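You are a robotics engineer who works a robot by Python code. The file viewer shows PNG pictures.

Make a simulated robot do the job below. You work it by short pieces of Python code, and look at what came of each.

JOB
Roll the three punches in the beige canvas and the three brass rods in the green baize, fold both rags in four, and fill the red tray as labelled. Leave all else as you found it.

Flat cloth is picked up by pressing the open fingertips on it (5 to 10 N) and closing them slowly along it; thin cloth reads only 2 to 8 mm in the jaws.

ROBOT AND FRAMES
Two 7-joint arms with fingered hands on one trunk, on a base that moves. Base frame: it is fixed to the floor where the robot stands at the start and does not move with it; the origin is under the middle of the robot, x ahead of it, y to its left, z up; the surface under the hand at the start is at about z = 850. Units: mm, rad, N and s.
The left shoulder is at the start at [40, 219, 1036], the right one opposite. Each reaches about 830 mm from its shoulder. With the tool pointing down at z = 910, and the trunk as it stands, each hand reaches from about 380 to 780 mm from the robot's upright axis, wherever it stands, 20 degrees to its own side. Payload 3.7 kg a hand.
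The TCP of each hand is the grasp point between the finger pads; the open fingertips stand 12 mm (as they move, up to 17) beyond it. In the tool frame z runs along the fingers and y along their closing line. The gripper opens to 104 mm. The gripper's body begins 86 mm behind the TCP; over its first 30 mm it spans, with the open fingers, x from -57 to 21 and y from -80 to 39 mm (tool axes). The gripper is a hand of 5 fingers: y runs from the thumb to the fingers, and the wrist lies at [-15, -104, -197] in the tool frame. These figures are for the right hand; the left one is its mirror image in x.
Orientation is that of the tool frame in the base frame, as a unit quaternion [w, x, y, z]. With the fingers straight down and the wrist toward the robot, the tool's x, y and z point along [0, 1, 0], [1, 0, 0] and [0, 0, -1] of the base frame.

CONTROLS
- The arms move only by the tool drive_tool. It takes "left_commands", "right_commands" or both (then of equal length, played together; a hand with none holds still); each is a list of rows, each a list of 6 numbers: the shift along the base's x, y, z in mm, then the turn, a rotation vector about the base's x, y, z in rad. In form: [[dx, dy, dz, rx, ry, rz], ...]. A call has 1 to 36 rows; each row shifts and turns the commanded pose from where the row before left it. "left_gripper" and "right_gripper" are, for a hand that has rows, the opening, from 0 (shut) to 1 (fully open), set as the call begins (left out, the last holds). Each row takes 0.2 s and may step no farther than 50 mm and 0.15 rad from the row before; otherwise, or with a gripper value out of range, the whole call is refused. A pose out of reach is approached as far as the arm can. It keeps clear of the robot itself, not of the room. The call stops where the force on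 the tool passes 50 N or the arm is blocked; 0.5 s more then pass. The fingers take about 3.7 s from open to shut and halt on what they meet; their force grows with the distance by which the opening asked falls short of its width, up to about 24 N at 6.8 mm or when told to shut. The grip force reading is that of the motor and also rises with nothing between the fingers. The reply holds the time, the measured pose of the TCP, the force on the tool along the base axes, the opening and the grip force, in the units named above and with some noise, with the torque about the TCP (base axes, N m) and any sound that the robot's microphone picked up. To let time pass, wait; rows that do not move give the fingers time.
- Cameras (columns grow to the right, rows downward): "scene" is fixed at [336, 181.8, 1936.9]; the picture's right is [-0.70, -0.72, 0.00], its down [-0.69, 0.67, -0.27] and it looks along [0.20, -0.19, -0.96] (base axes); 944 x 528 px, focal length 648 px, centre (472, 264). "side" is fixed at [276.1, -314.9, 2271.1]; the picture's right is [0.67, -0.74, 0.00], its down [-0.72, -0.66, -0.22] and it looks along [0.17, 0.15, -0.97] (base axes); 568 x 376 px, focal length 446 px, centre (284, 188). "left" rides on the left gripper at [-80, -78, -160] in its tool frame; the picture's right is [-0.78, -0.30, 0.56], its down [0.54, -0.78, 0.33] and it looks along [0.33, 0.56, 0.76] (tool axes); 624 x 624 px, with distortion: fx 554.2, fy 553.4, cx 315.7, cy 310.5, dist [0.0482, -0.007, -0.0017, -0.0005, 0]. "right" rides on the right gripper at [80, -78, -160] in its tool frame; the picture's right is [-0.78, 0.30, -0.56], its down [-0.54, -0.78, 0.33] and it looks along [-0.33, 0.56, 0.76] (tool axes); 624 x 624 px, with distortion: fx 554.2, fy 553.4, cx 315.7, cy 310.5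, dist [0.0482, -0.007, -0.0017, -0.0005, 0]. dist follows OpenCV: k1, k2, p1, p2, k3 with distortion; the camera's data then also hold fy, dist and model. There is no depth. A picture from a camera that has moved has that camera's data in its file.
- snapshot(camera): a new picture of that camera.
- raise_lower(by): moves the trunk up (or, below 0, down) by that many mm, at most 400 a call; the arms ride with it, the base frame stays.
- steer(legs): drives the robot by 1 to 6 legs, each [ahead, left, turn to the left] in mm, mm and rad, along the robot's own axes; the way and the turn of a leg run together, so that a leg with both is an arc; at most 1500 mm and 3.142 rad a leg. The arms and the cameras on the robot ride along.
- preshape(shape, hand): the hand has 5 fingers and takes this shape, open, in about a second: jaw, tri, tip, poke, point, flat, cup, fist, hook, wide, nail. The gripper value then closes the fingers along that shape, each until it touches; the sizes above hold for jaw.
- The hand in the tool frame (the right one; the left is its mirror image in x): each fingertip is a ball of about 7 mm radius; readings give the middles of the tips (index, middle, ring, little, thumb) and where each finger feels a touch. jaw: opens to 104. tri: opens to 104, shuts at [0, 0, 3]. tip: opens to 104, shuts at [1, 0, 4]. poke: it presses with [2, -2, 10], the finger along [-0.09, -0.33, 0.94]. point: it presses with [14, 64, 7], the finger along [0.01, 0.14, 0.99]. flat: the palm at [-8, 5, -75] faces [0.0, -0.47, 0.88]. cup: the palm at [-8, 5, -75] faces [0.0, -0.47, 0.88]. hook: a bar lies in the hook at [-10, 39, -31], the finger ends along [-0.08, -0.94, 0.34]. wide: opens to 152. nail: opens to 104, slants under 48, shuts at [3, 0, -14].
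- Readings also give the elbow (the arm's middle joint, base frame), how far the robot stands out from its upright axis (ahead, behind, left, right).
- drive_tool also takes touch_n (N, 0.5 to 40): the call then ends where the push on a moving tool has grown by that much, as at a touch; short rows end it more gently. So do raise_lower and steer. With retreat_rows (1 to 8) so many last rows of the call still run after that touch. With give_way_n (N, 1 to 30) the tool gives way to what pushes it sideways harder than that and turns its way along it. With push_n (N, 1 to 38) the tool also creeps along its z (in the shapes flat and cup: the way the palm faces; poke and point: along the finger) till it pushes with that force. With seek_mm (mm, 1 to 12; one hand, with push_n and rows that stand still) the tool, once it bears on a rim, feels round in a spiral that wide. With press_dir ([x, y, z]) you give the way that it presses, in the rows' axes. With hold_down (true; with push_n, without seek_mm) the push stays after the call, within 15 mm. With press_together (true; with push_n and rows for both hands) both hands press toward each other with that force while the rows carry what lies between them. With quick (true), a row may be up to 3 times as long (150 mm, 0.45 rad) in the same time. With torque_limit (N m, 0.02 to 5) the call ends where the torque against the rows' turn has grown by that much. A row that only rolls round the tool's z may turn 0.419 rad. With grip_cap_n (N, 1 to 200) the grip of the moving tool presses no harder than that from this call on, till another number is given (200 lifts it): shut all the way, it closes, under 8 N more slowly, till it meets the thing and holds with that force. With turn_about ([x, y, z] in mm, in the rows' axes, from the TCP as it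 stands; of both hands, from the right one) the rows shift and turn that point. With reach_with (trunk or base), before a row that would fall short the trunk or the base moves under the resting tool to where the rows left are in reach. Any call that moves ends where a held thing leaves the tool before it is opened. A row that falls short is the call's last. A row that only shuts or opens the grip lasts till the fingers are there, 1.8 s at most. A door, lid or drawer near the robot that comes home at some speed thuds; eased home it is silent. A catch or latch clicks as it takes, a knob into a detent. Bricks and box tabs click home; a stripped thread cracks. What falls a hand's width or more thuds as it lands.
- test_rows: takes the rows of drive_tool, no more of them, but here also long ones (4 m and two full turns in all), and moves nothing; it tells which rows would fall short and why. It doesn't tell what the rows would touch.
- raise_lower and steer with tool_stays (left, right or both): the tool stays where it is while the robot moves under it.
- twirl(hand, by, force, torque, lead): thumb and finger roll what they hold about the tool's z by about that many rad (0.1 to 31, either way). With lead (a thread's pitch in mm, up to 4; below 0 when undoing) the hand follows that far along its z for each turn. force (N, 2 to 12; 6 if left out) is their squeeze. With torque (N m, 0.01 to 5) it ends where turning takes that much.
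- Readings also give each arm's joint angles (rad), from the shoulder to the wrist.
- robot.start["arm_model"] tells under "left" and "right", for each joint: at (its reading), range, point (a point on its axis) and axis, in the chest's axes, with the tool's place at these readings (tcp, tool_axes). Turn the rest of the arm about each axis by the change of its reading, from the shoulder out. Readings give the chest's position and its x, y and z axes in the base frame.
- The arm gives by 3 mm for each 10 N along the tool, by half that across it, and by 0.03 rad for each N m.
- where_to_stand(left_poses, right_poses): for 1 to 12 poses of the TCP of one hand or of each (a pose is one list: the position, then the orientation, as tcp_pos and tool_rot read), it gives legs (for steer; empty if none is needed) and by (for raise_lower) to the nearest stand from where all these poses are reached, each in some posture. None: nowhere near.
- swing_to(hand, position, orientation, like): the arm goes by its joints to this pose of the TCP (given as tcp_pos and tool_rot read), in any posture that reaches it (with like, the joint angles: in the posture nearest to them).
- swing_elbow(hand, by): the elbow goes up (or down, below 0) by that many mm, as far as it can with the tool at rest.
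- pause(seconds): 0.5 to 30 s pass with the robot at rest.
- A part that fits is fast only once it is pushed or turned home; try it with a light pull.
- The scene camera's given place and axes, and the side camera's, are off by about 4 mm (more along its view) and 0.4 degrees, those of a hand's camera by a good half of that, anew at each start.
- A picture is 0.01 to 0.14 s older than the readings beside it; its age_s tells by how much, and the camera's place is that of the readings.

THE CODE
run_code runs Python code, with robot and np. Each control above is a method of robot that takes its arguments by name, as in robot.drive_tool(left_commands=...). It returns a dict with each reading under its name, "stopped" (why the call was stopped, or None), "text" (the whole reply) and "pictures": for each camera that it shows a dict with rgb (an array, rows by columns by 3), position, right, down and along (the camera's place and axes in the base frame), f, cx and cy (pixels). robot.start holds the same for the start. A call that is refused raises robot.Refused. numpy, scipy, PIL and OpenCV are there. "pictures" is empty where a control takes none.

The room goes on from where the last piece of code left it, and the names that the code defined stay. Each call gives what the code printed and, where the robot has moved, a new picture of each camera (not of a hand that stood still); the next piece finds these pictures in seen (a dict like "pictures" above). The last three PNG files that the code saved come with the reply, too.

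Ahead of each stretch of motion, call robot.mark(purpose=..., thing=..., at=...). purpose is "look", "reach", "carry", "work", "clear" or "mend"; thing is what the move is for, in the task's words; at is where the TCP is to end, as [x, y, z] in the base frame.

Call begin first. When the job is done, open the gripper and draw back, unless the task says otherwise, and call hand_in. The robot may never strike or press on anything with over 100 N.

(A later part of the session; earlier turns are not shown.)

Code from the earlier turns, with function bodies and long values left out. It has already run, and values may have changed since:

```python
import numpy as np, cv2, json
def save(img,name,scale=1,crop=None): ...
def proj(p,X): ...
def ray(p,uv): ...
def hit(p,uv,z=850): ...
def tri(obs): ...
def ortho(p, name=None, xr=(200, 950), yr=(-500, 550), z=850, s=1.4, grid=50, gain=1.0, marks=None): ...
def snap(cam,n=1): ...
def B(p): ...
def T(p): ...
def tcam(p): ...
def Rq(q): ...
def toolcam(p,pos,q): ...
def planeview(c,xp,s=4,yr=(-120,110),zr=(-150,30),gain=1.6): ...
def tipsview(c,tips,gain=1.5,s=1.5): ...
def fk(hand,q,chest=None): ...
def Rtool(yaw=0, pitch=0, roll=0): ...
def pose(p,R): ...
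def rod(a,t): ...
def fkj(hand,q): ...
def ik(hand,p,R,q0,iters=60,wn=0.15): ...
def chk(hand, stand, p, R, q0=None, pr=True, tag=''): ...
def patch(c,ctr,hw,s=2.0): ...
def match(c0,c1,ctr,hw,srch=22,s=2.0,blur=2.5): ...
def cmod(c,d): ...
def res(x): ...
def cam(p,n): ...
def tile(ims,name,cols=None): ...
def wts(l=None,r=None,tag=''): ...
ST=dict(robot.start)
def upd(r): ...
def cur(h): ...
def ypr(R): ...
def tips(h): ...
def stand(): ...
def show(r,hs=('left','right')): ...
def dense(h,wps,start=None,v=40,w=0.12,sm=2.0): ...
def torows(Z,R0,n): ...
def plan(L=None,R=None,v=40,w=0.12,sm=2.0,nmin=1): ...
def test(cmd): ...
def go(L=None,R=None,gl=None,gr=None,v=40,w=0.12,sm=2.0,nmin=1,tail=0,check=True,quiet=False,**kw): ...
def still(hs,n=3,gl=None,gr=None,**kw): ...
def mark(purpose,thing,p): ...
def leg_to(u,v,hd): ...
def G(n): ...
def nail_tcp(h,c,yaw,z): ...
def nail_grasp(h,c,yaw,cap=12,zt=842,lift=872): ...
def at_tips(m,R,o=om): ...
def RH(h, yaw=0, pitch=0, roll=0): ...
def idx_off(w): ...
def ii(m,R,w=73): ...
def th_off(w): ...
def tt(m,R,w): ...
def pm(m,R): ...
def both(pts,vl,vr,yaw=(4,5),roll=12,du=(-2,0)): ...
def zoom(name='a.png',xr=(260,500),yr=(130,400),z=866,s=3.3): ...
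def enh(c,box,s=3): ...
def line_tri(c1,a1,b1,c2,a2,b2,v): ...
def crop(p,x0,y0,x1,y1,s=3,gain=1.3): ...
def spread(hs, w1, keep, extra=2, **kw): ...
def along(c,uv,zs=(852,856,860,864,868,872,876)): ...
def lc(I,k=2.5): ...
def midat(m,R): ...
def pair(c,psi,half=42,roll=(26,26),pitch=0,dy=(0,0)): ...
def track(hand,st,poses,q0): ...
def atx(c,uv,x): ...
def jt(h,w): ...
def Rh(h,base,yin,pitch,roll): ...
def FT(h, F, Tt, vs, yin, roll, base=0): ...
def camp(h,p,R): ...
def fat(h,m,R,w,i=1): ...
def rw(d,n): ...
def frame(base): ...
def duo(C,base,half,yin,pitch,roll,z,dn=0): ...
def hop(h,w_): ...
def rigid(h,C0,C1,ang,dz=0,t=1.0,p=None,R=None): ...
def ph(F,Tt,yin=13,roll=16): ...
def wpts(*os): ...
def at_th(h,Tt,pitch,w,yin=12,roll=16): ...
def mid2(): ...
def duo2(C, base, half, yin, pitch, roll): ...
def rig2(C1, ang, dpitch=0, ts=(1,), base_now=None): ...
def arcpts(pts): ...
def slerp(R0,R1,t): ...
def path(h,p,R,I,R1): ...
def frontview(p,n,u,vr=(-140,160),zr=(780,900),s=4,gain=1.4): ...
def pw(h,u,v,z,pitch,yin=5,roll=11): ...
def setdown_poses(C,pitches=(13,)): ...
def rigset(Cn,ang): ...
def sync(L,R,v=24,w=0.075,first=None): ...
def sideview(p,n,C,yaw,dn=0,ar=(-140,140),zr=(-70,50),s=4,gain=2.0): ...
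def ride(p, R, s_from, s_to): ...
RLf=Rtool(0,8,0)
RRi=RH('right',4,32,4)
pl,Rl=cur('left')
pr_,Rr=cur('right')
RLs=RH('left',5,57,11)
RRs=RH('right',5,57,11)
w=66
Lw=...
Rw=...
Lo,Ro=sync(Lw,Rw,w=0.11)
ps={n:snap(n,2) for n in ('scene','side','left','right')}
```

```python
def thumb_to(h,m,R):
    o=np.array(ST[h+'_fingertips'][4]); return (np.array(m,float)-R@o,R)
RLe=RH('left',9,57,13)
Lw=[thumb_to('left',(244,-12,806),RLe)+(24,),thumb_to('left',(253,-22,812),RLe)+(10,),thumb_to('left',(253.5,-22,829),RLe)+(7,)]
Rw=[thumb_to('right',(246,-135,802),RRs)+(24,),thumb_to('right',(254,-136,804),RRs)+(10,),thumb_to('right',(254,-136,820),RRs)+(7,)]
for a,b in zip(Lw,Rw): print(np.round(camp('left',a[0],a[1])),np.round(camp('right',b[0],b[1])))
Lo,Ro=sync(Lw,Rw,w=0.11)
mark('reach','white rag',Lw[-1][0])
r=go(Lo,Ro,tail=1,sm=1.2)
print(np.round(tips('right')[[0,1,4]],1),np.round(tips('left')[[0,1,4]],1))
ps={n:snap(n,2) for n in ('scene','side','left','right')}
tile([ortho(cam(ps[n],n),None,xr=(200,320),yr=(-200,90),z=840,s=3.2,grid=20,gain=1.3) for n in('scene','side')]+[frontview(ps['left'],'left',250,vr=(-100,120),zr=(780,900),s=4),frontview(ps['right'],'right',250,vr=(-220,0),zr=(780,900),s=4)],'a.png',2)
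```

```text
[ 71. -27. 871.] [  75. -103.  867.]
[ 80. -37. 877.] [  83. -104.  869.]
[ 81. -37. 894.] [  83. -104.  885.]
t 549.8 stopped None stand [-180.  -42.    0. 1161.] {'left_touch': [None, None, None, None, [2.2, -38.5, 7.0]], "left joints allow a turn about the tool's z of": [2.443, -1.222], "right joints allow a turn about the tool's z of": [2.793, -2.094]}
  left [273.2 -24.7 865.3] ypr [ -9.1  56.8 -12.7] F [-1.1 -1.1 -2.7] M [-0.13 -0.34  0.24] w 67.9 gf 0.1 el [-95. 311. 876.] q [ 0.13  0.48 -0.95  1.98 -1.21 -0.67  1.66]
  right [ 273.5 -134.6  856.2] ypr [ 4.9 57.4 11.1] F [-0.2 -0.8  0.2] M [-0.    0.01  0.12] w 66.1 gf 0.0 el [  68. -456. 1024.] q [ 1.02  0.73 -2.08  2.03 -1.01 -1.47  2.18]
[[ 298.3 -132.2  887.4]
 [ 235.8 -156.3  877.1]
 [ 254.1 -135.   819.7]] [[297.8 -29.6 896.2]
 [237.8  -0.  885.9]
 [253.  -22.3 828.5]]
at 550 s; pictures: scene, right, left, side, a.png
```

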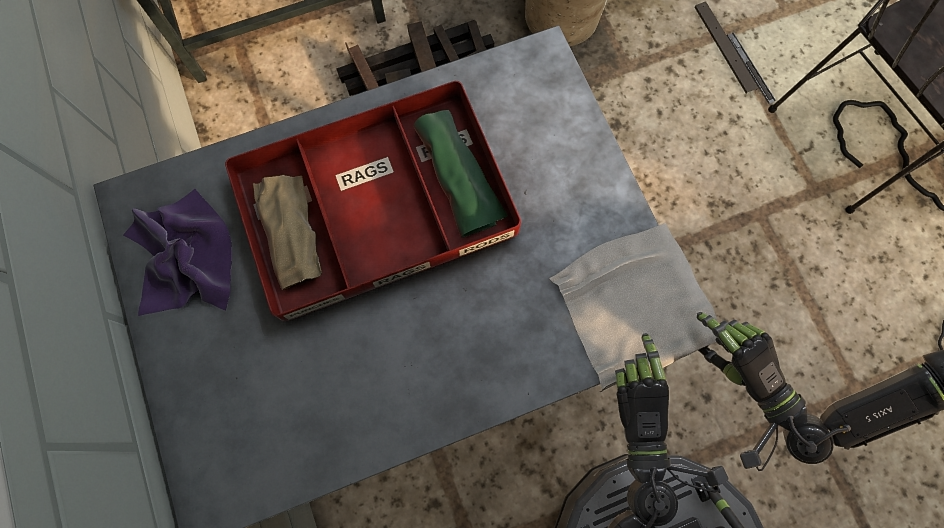

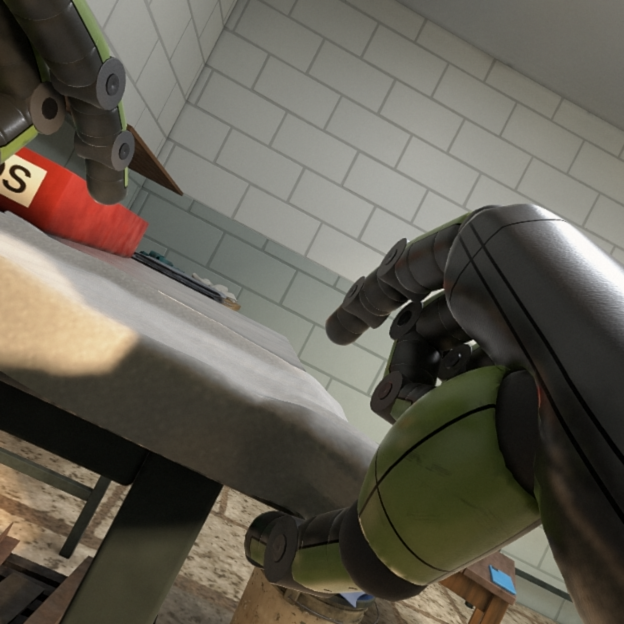

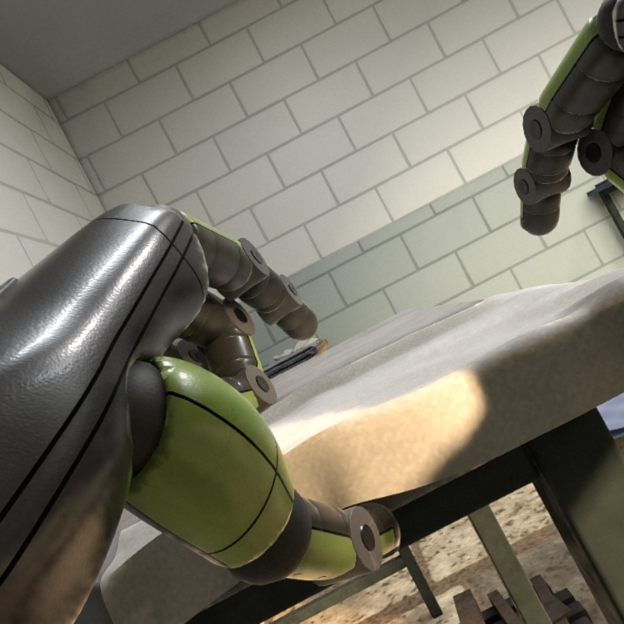

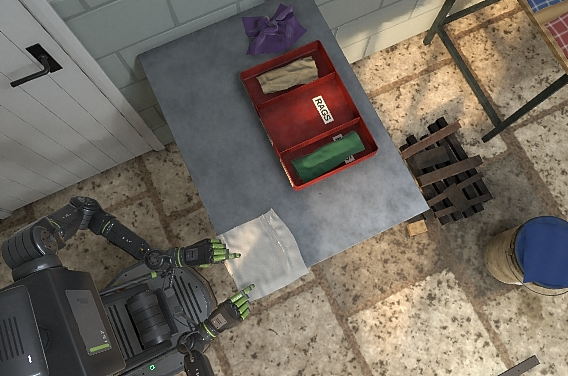

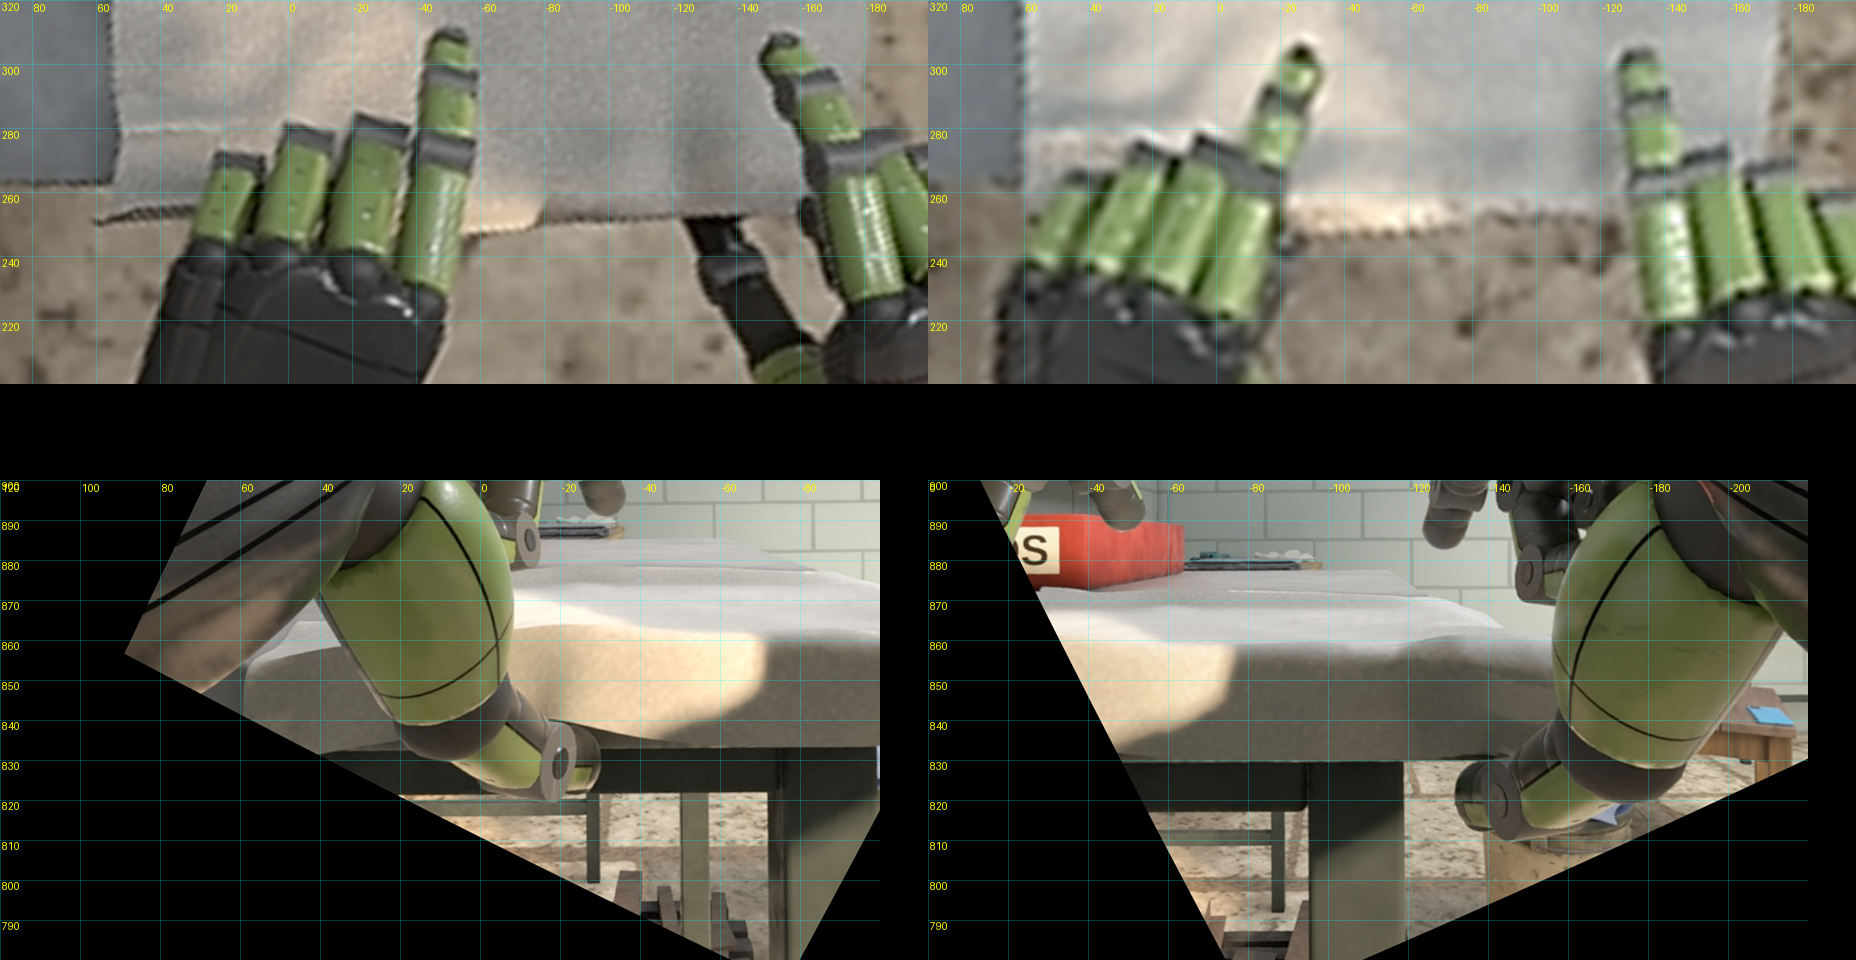

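```python
w=40
def th_at(m,R,w): return (np.array(m,float)-R@np.array([0,-(w/2+8),1.5 if w>60 else 2.7]),R)
Lw=[th_at((253,-20,843),RLe,60)+(-2,),th_at((253,5,848),slerp(RLe,RLs,0.5),50)+(-2,),th_at((253,34,849),RLs,42)+(-2.5,)]
Rw=[th_at((254,-136,830),RRs,60)+(-2,),th_at((254,-136,840),RRs,50)+(-2,),th_at((254,-137,849),RRs,42)+(-2.5,)]
mark('reach','white rag',Lw[-1][0])
r=go(Lw,Rw,tail=1,sm=1.2,gl=42/104,gr=42/104)
print(np.round(tips('right')[[0,1,4]],1),np.round(tips('left')[[0,1,4]],1))
ps={n:snap(n,2) for n in ('scene','side','left','right')}
tile([ortho(cam(ps[n],n),None,xr=(200,320),yr=(-200,90),z=860,s=3.2,grid=20,gain=1.3) for n in('scene','side')]+[crop(ps['left'],220,300,520,560,3,1.6),crop(ps['right'],130,300,430,560,3,1.6)],'a.png',2)
```

```text
t 552.1 stopped None stand [-180.  -42.    0. 1161.] {'left_touch': [None, None, None, None, [3.3, -26.3, 8.6]], 'right_touch': [None, None, None, None, [-4.4, -28.0, 10.3]], "left joints allow a turn about the tool's z of": [2.269, -1.396], "right joints allow a turn about the tool's z of": [2.618, -1.92]}
  left [266.4  33.1 874.7] ypr [ -5.1  57.1 -11.3] F [-1.2 -1.3 -2.7] M [-0.09 -0.33  0.27] w 41.6 gf 0.1 el [-116.  345.  891.] q [ 0.06  0.6  -0.88  2.08 -1.21 -0.73  1.67]
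  right [ 266.8 -136.2  875.2] ypr [ 4.9 57.1 11.1] F [-1.9 -0.3  0.2] M [-0.03  0.12  0.06] w 41.6 gf 0.2 el [  64. -464. 1032.] q [ 1.04  0.76 -2.07  2.11 -0.99 -1.47  2.14]
[[ 285.1 -133.3  897.1]
 [ 229.2 -157.8  896.3]
 [ 253.8 -138.1  849.1]] [[284.8  30.3 895.1]
 [228.5  53.3 895.5]
 [253.1  34.8 848.3]]
at 552 s; pictures: scene, right, left, side, a.png
```

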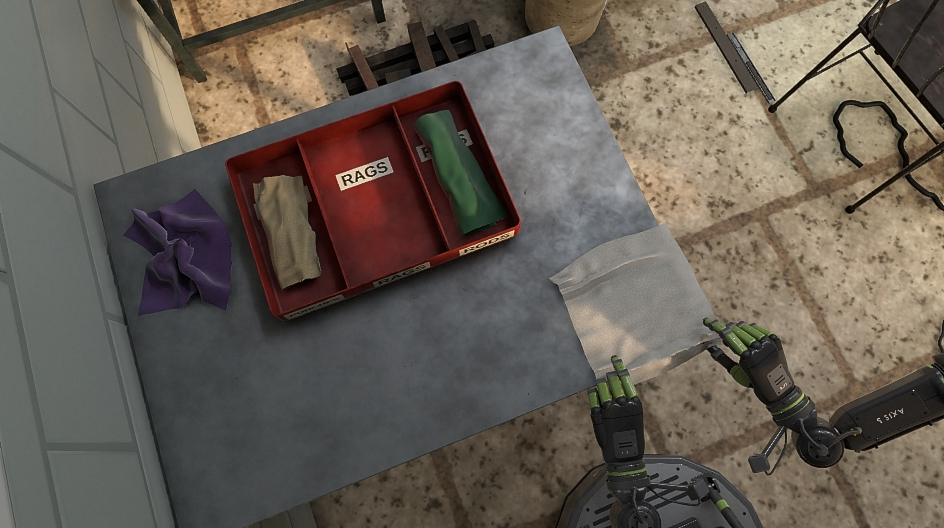

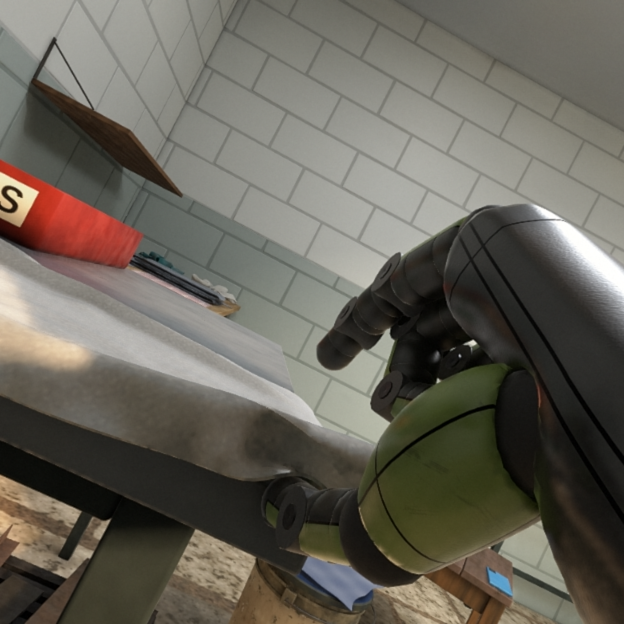

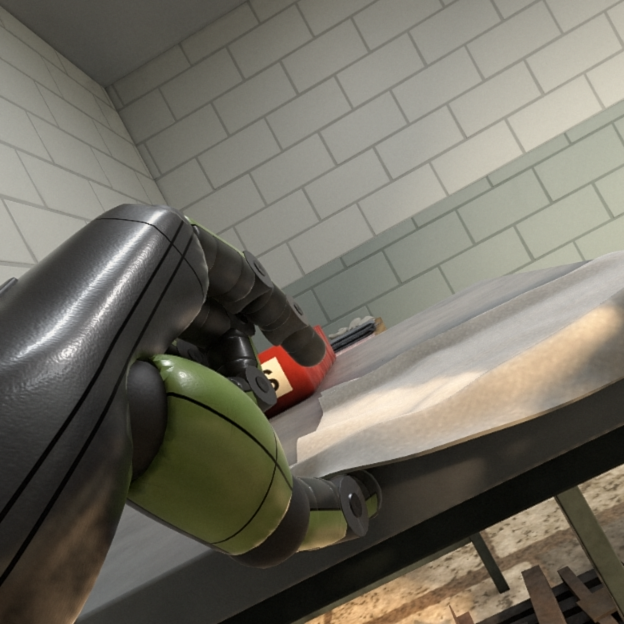

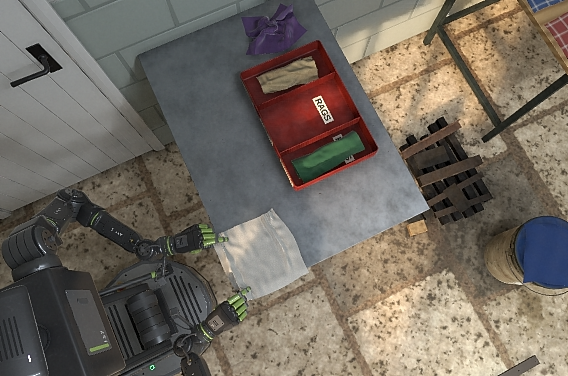

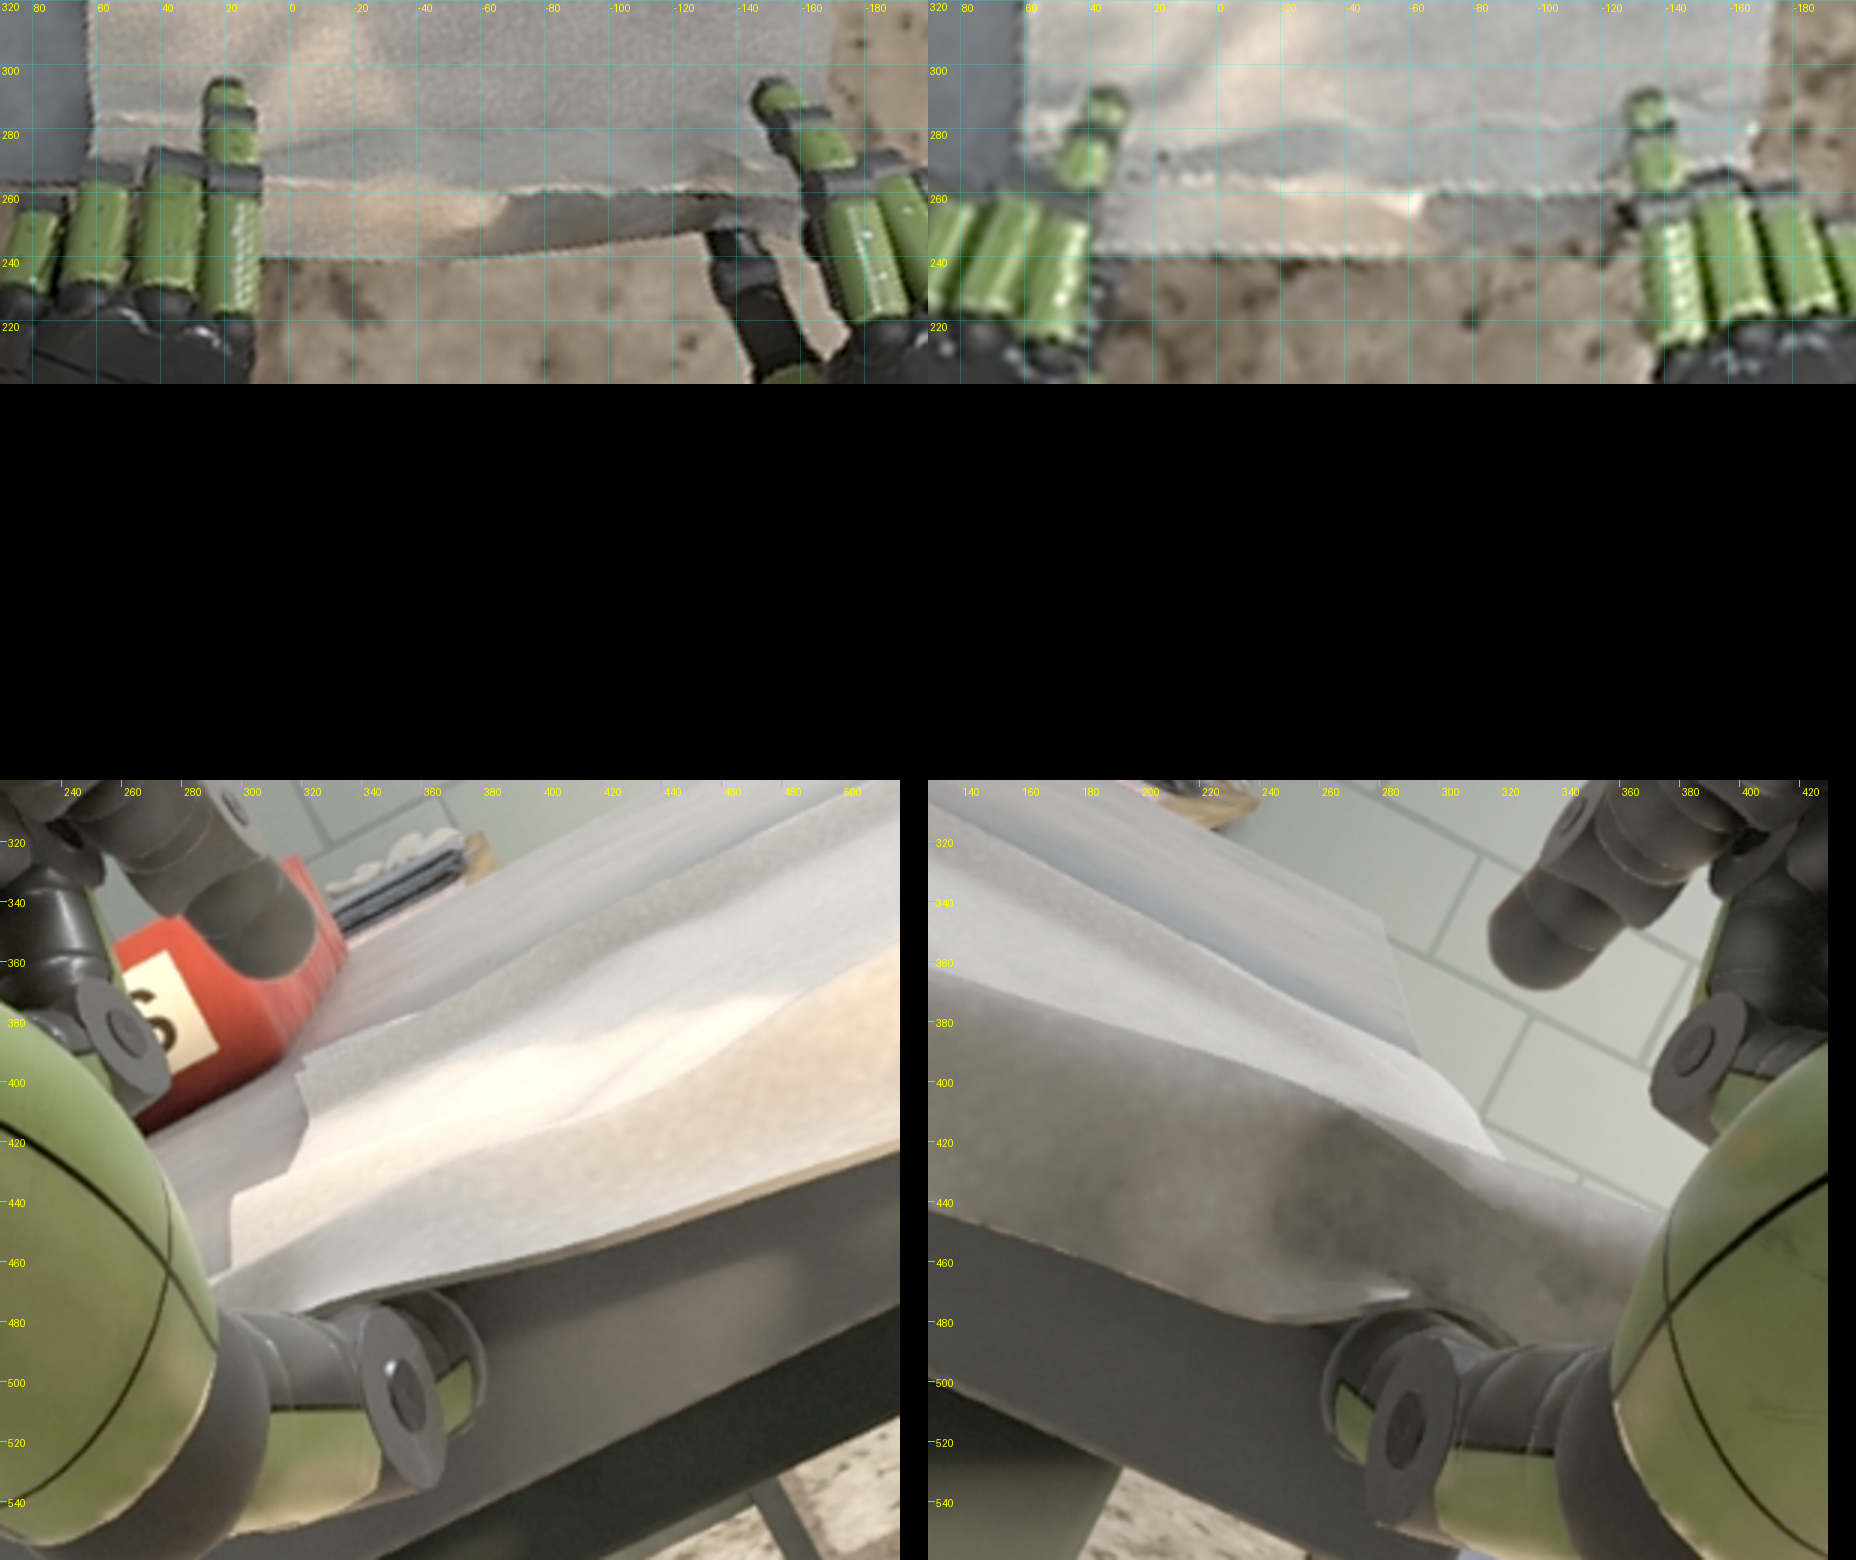

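```python
Lw=[th_at((253,35,857),RLs,33)+(-2,),th_at((256,35,861),RLs,24)+(-2,)]
Rw=[th_at((253.5,-128,857),RRs,33)+(-2,),th_at((258,-122,861),RRs,24)+(-2,)]
mark('reach','white rag',Lw[-1][0])
r=go(Lw,Rw,tail=1,sm=1.2,gl=22/104,gr=22/104)
print(np.round(tips('right')[[0,1,4]],1),np.round(tips('left')[[0,1,4]],1))
ps={n:snap(n,2) for n in ('scene','side','left','right')}
tile([ortho(cam(ps[n],n),None,xr=(200,320),yr=(-200,90),z=870,s=3.2,grid=20,gain=1.3) for n in('scene','side')]+[crop(ps['left'],220,340,520,540,3,1.6),crop(ps['right'],130,340,430,540,3,1.6)],'a.png',2)
```

```text
t 554.0 stopped None stand [-180.  -42.    0. 1162.] {"left joints allow a turn about the tool's z of": [2.269, -1.396], "right joints allow a turn about the tool's z of": [2.443, -2.094]}
  left [264.6  35.2 879.1] ypr [ -4.8  57.  -11. ] F [-0.1 -1.3 -2.4] M [-0.1  -0.37  0.28] w 22.0 gf 0.0 el [-117.  345.  893.] q [ 0.05  0.6  -0.88  2.1  -1.2  -0.74  1.66]
  right [ 267.4 -121.8  878.8] ypr [ 5.3 56.9 10.5] F [-0.4 -0.6  0.5] M [-0.02  0.05  0.08] w 17.8 gf 0.1 el [  73. -453. 1029.] q [ 1.05  0.72 -2.06  2.11 -0.96 -1.49  2.1 ]
[[ 280.3 -120.   890.7]
 [ 229.9 -143.3  900.2]
 [ 259.9 -120.9  862. ]] [[276.9  33.8 892.1]
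 [227.4  56.1 900.8]
 [256.9  34.6 862.1]]
at 554 s; pictures: scene, right, left, side, a.png
```

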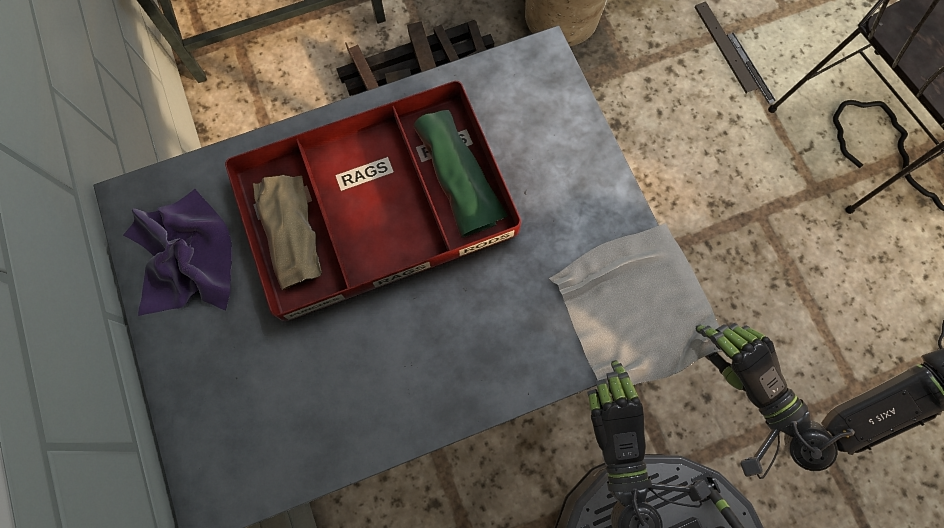

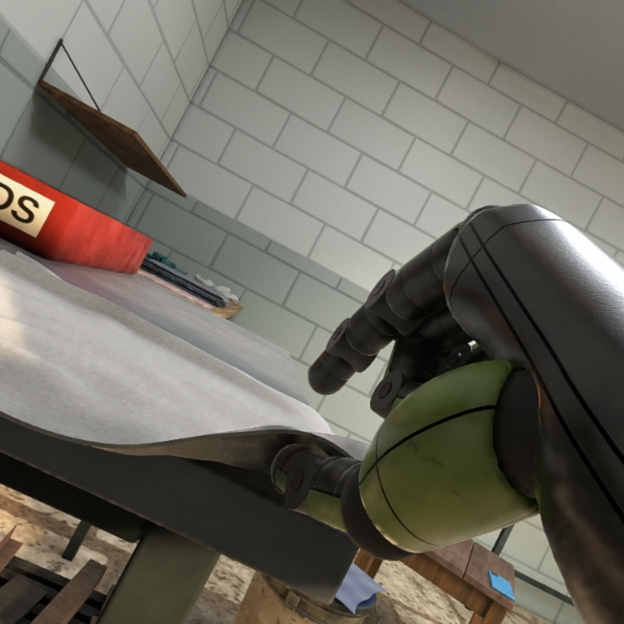

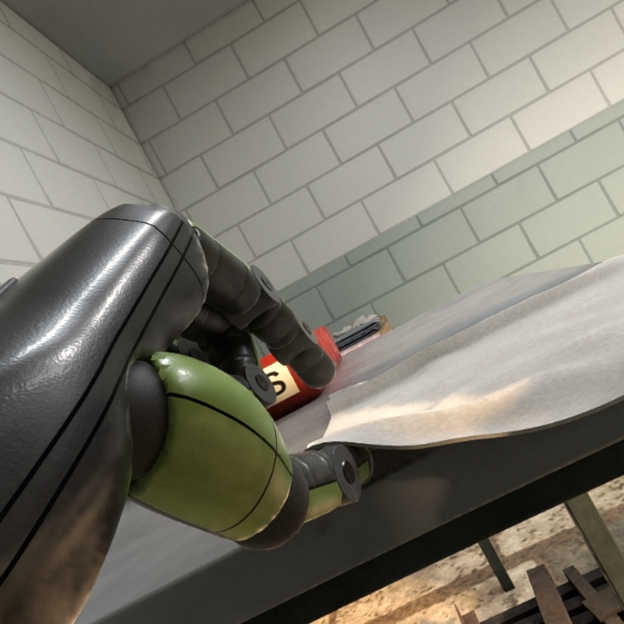

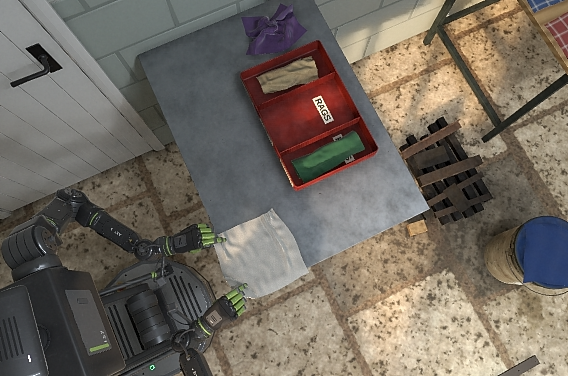

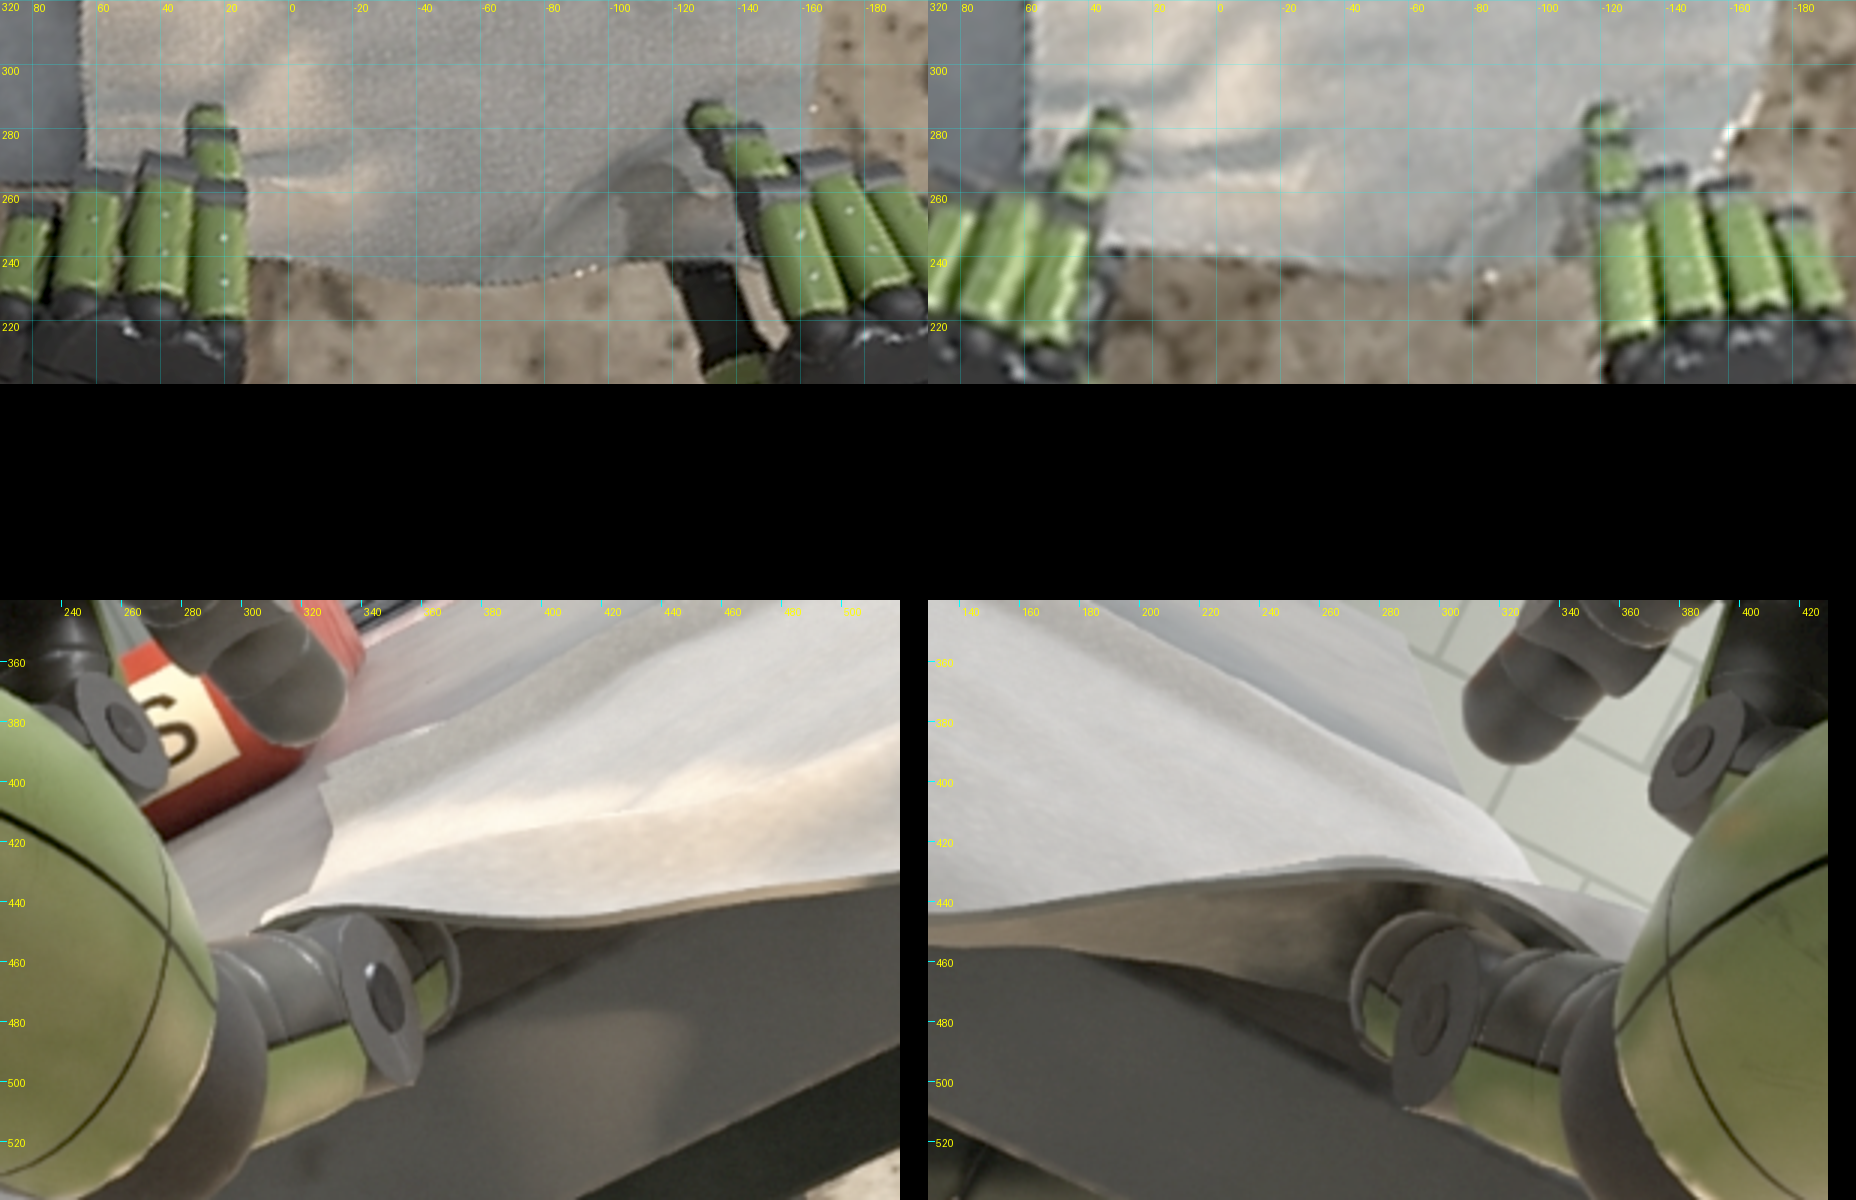

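```python
PO=np.array([0,-5,2.5])
mark('reach','white rag',(260,35,868))
Lw=[pw('left',258,35,866.5,57)+(-4,)]; Rw=[pw('right',259,-130,866.5,57)+(-3,),pw('right',259,-130,866.5,57)+(-1,)]
r=go(Lw,Rw,tail=2,sm=1.0,gl=0,gr=0,grip_cap_n=12)
print(np.round(tips('right')[[0,4]],1),np.round(tips('left')[[0,4]],1))
ps={n:snap(n,2) for n in ('left','right')}
tile([crop(ps['left'],220,340,520,540,3,1.6),crop(ps['right'],130,340,430,540,3,1.6)],'a.png',2)
```

```text
t 555.9 stopped None stand [-180.  -42.    0. 1162.] {'left_mean force': [-0.69, -0.98, -2.61], 'right_mean force': [-0.68, -0.28, 0.51], "left joints allow a turn about the tool's z of": [2.269, -1.571], "right joints allow a turn about the tool's z of": [2.618, -1.92]}
  left [258.5  34.9 872. ] ypr [ -4.8  57.  -11. ] F [-0.1 -1.2 -2.6] M [-0.1  -0.41  0.26] w 0.0 gf 11.7 el [-123.  345.  892.] q [ 0.03  0.6  -0.88  2.09 -1.24 -0.74  1.69]
  right [ 259.5 -130.4  872.4] ypr [ 4.7 57.1 11.3] F [-0.5 -0.4  0.6] M [-0.04  0.06  0.06] w 0.0 gf 11.8 el [  65. -460. 1027.] q [ 1.03  0.74 -2.08  2.11 -1.   -1.5   2.12]
[[ 265.3 -127.5  873.9]
 [ 258.5 -130.4  863.7]] [[263.7  31.3 872.9]
 [256.9  34.4 864.3]]
at 556 s; pictures: scene, right, left, side, a.png
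```

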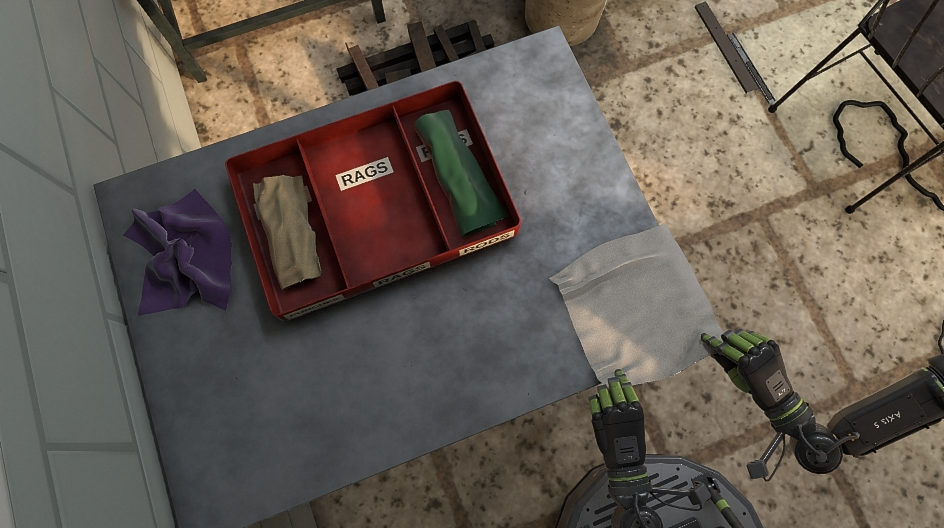

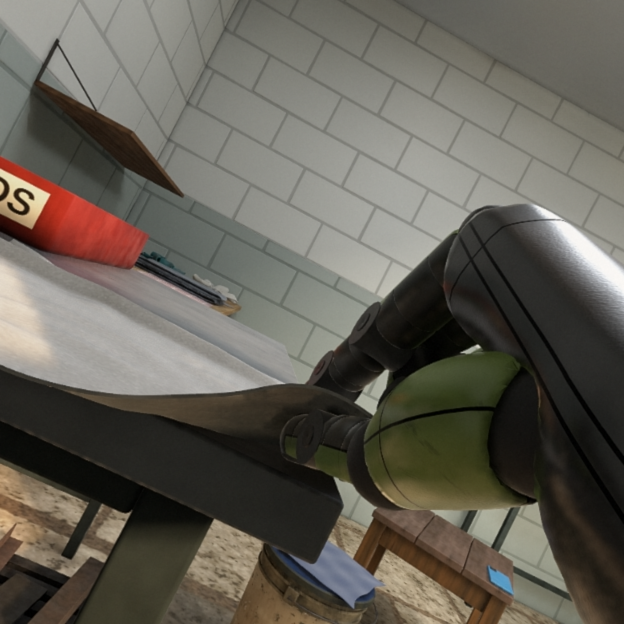

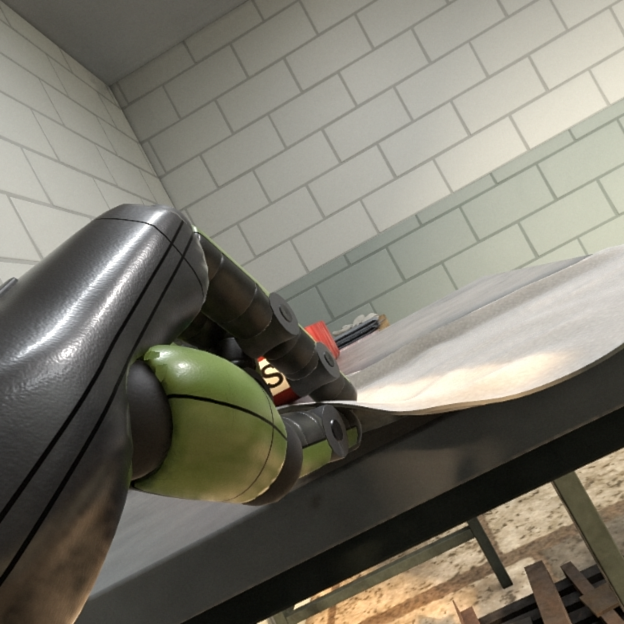

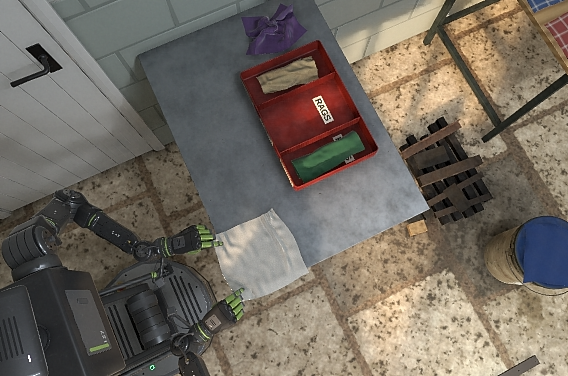

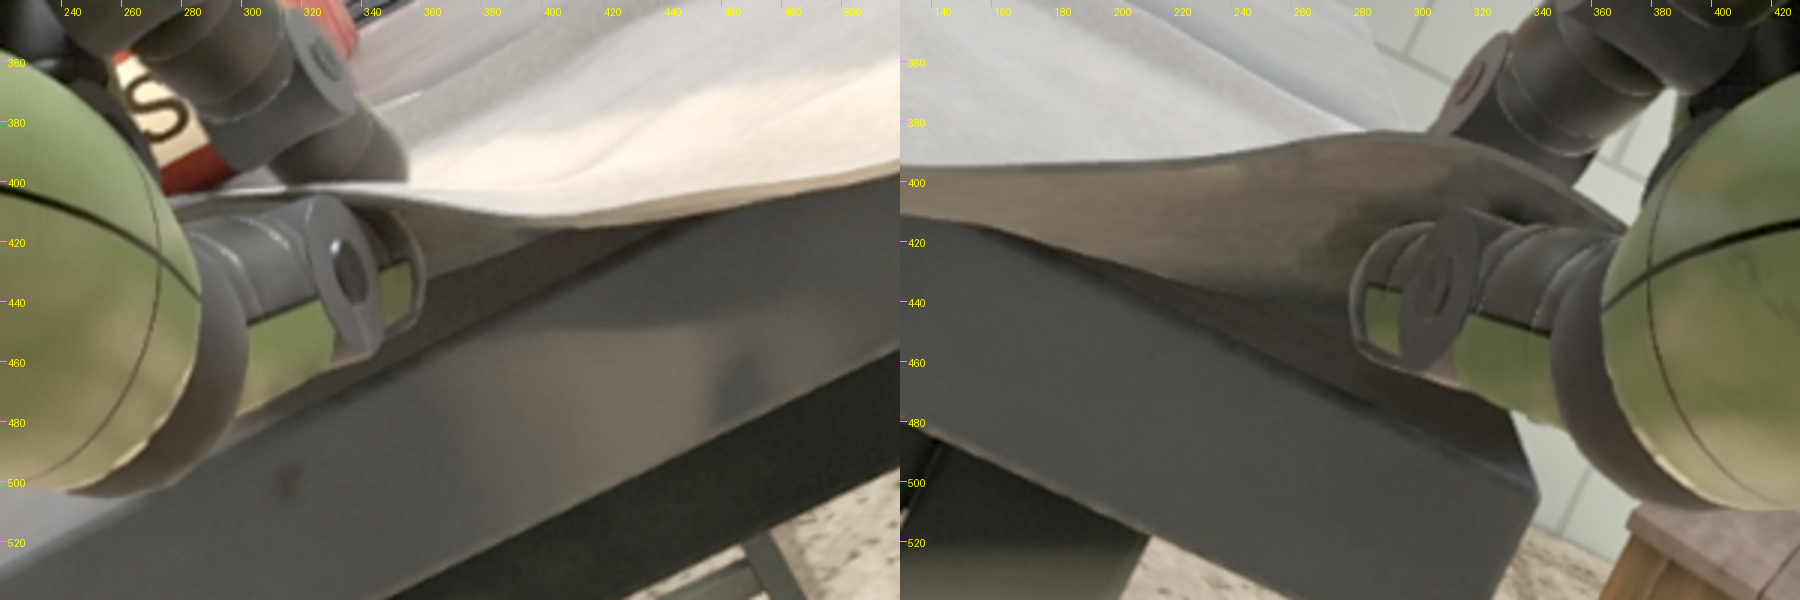

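```python
arc=[(263,890,52,11),(283,922,40,11),(325,948,20,12),(375,942,0,13),(415,915,-15,14),(434,893,-22,14)]
Lw=[pw('left',u,35,z,pt,5,ro) for u,z,pt,ro in arc]; Rw=[pw('right',u+2+i*0.7,-131,z,pt,5,ro) for i,(u,z,pt,ro) in enumerate(arc)]
print(np.round(camp('left',*Lw[-1])),np.round(camp('right',*Rw[-1])))
Lo,Ro=sync(Lw,Rw,v=20,w=0.10)
mark('work','white rag',Lw[-1][0])
r=go(Lo,Ro,tail=1)
ps={n:snap(n,2) for n in ('scene','side','left','right')}
tile([ortho(cam(ps[n],n),None,xr=(280,520),yr=(-220,120),z=853,s=2.7,grid=20,gain=1.1) for n in('scene','side','left','right')],'a.png',2)
```

```text
[ 429.   -3. 1084.] [ 435.  -93. 1084.]
t 560.0 stopped None stand [-180.  -42.    0. 1162.] {"left joints allow a turn about the tool's z of": [0.698, -0.873], "right joints allow a turn about the tool's z of": [0.873, -0.698]}
  left [439.6  35.3 893.5] ypr [ -5.1 -21.7 -14.2] F [-0.5  0.7  0.8] M [-0.04 -0.1  -0.01] w 0.0 gf 11.9 el [ 152.  220. 1052.] q [ 1.17  0.17 -0.79  0.91  0.88 -1.48  0.52]
  right [ 446.  -131.3  893.2] ypr [  5.  -22.   13.9] F [-0.5 -0.6  0. ] M [ 0.08 -0.1  -0.02] w 0.0 gf 11.7 el [ 167. -336. 1155.] q [ 1.56  0.31 -1.77  0.89  1.74 -1.07  0.59]
at 560 s; pictures: scene, right, left, side, a.png
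```

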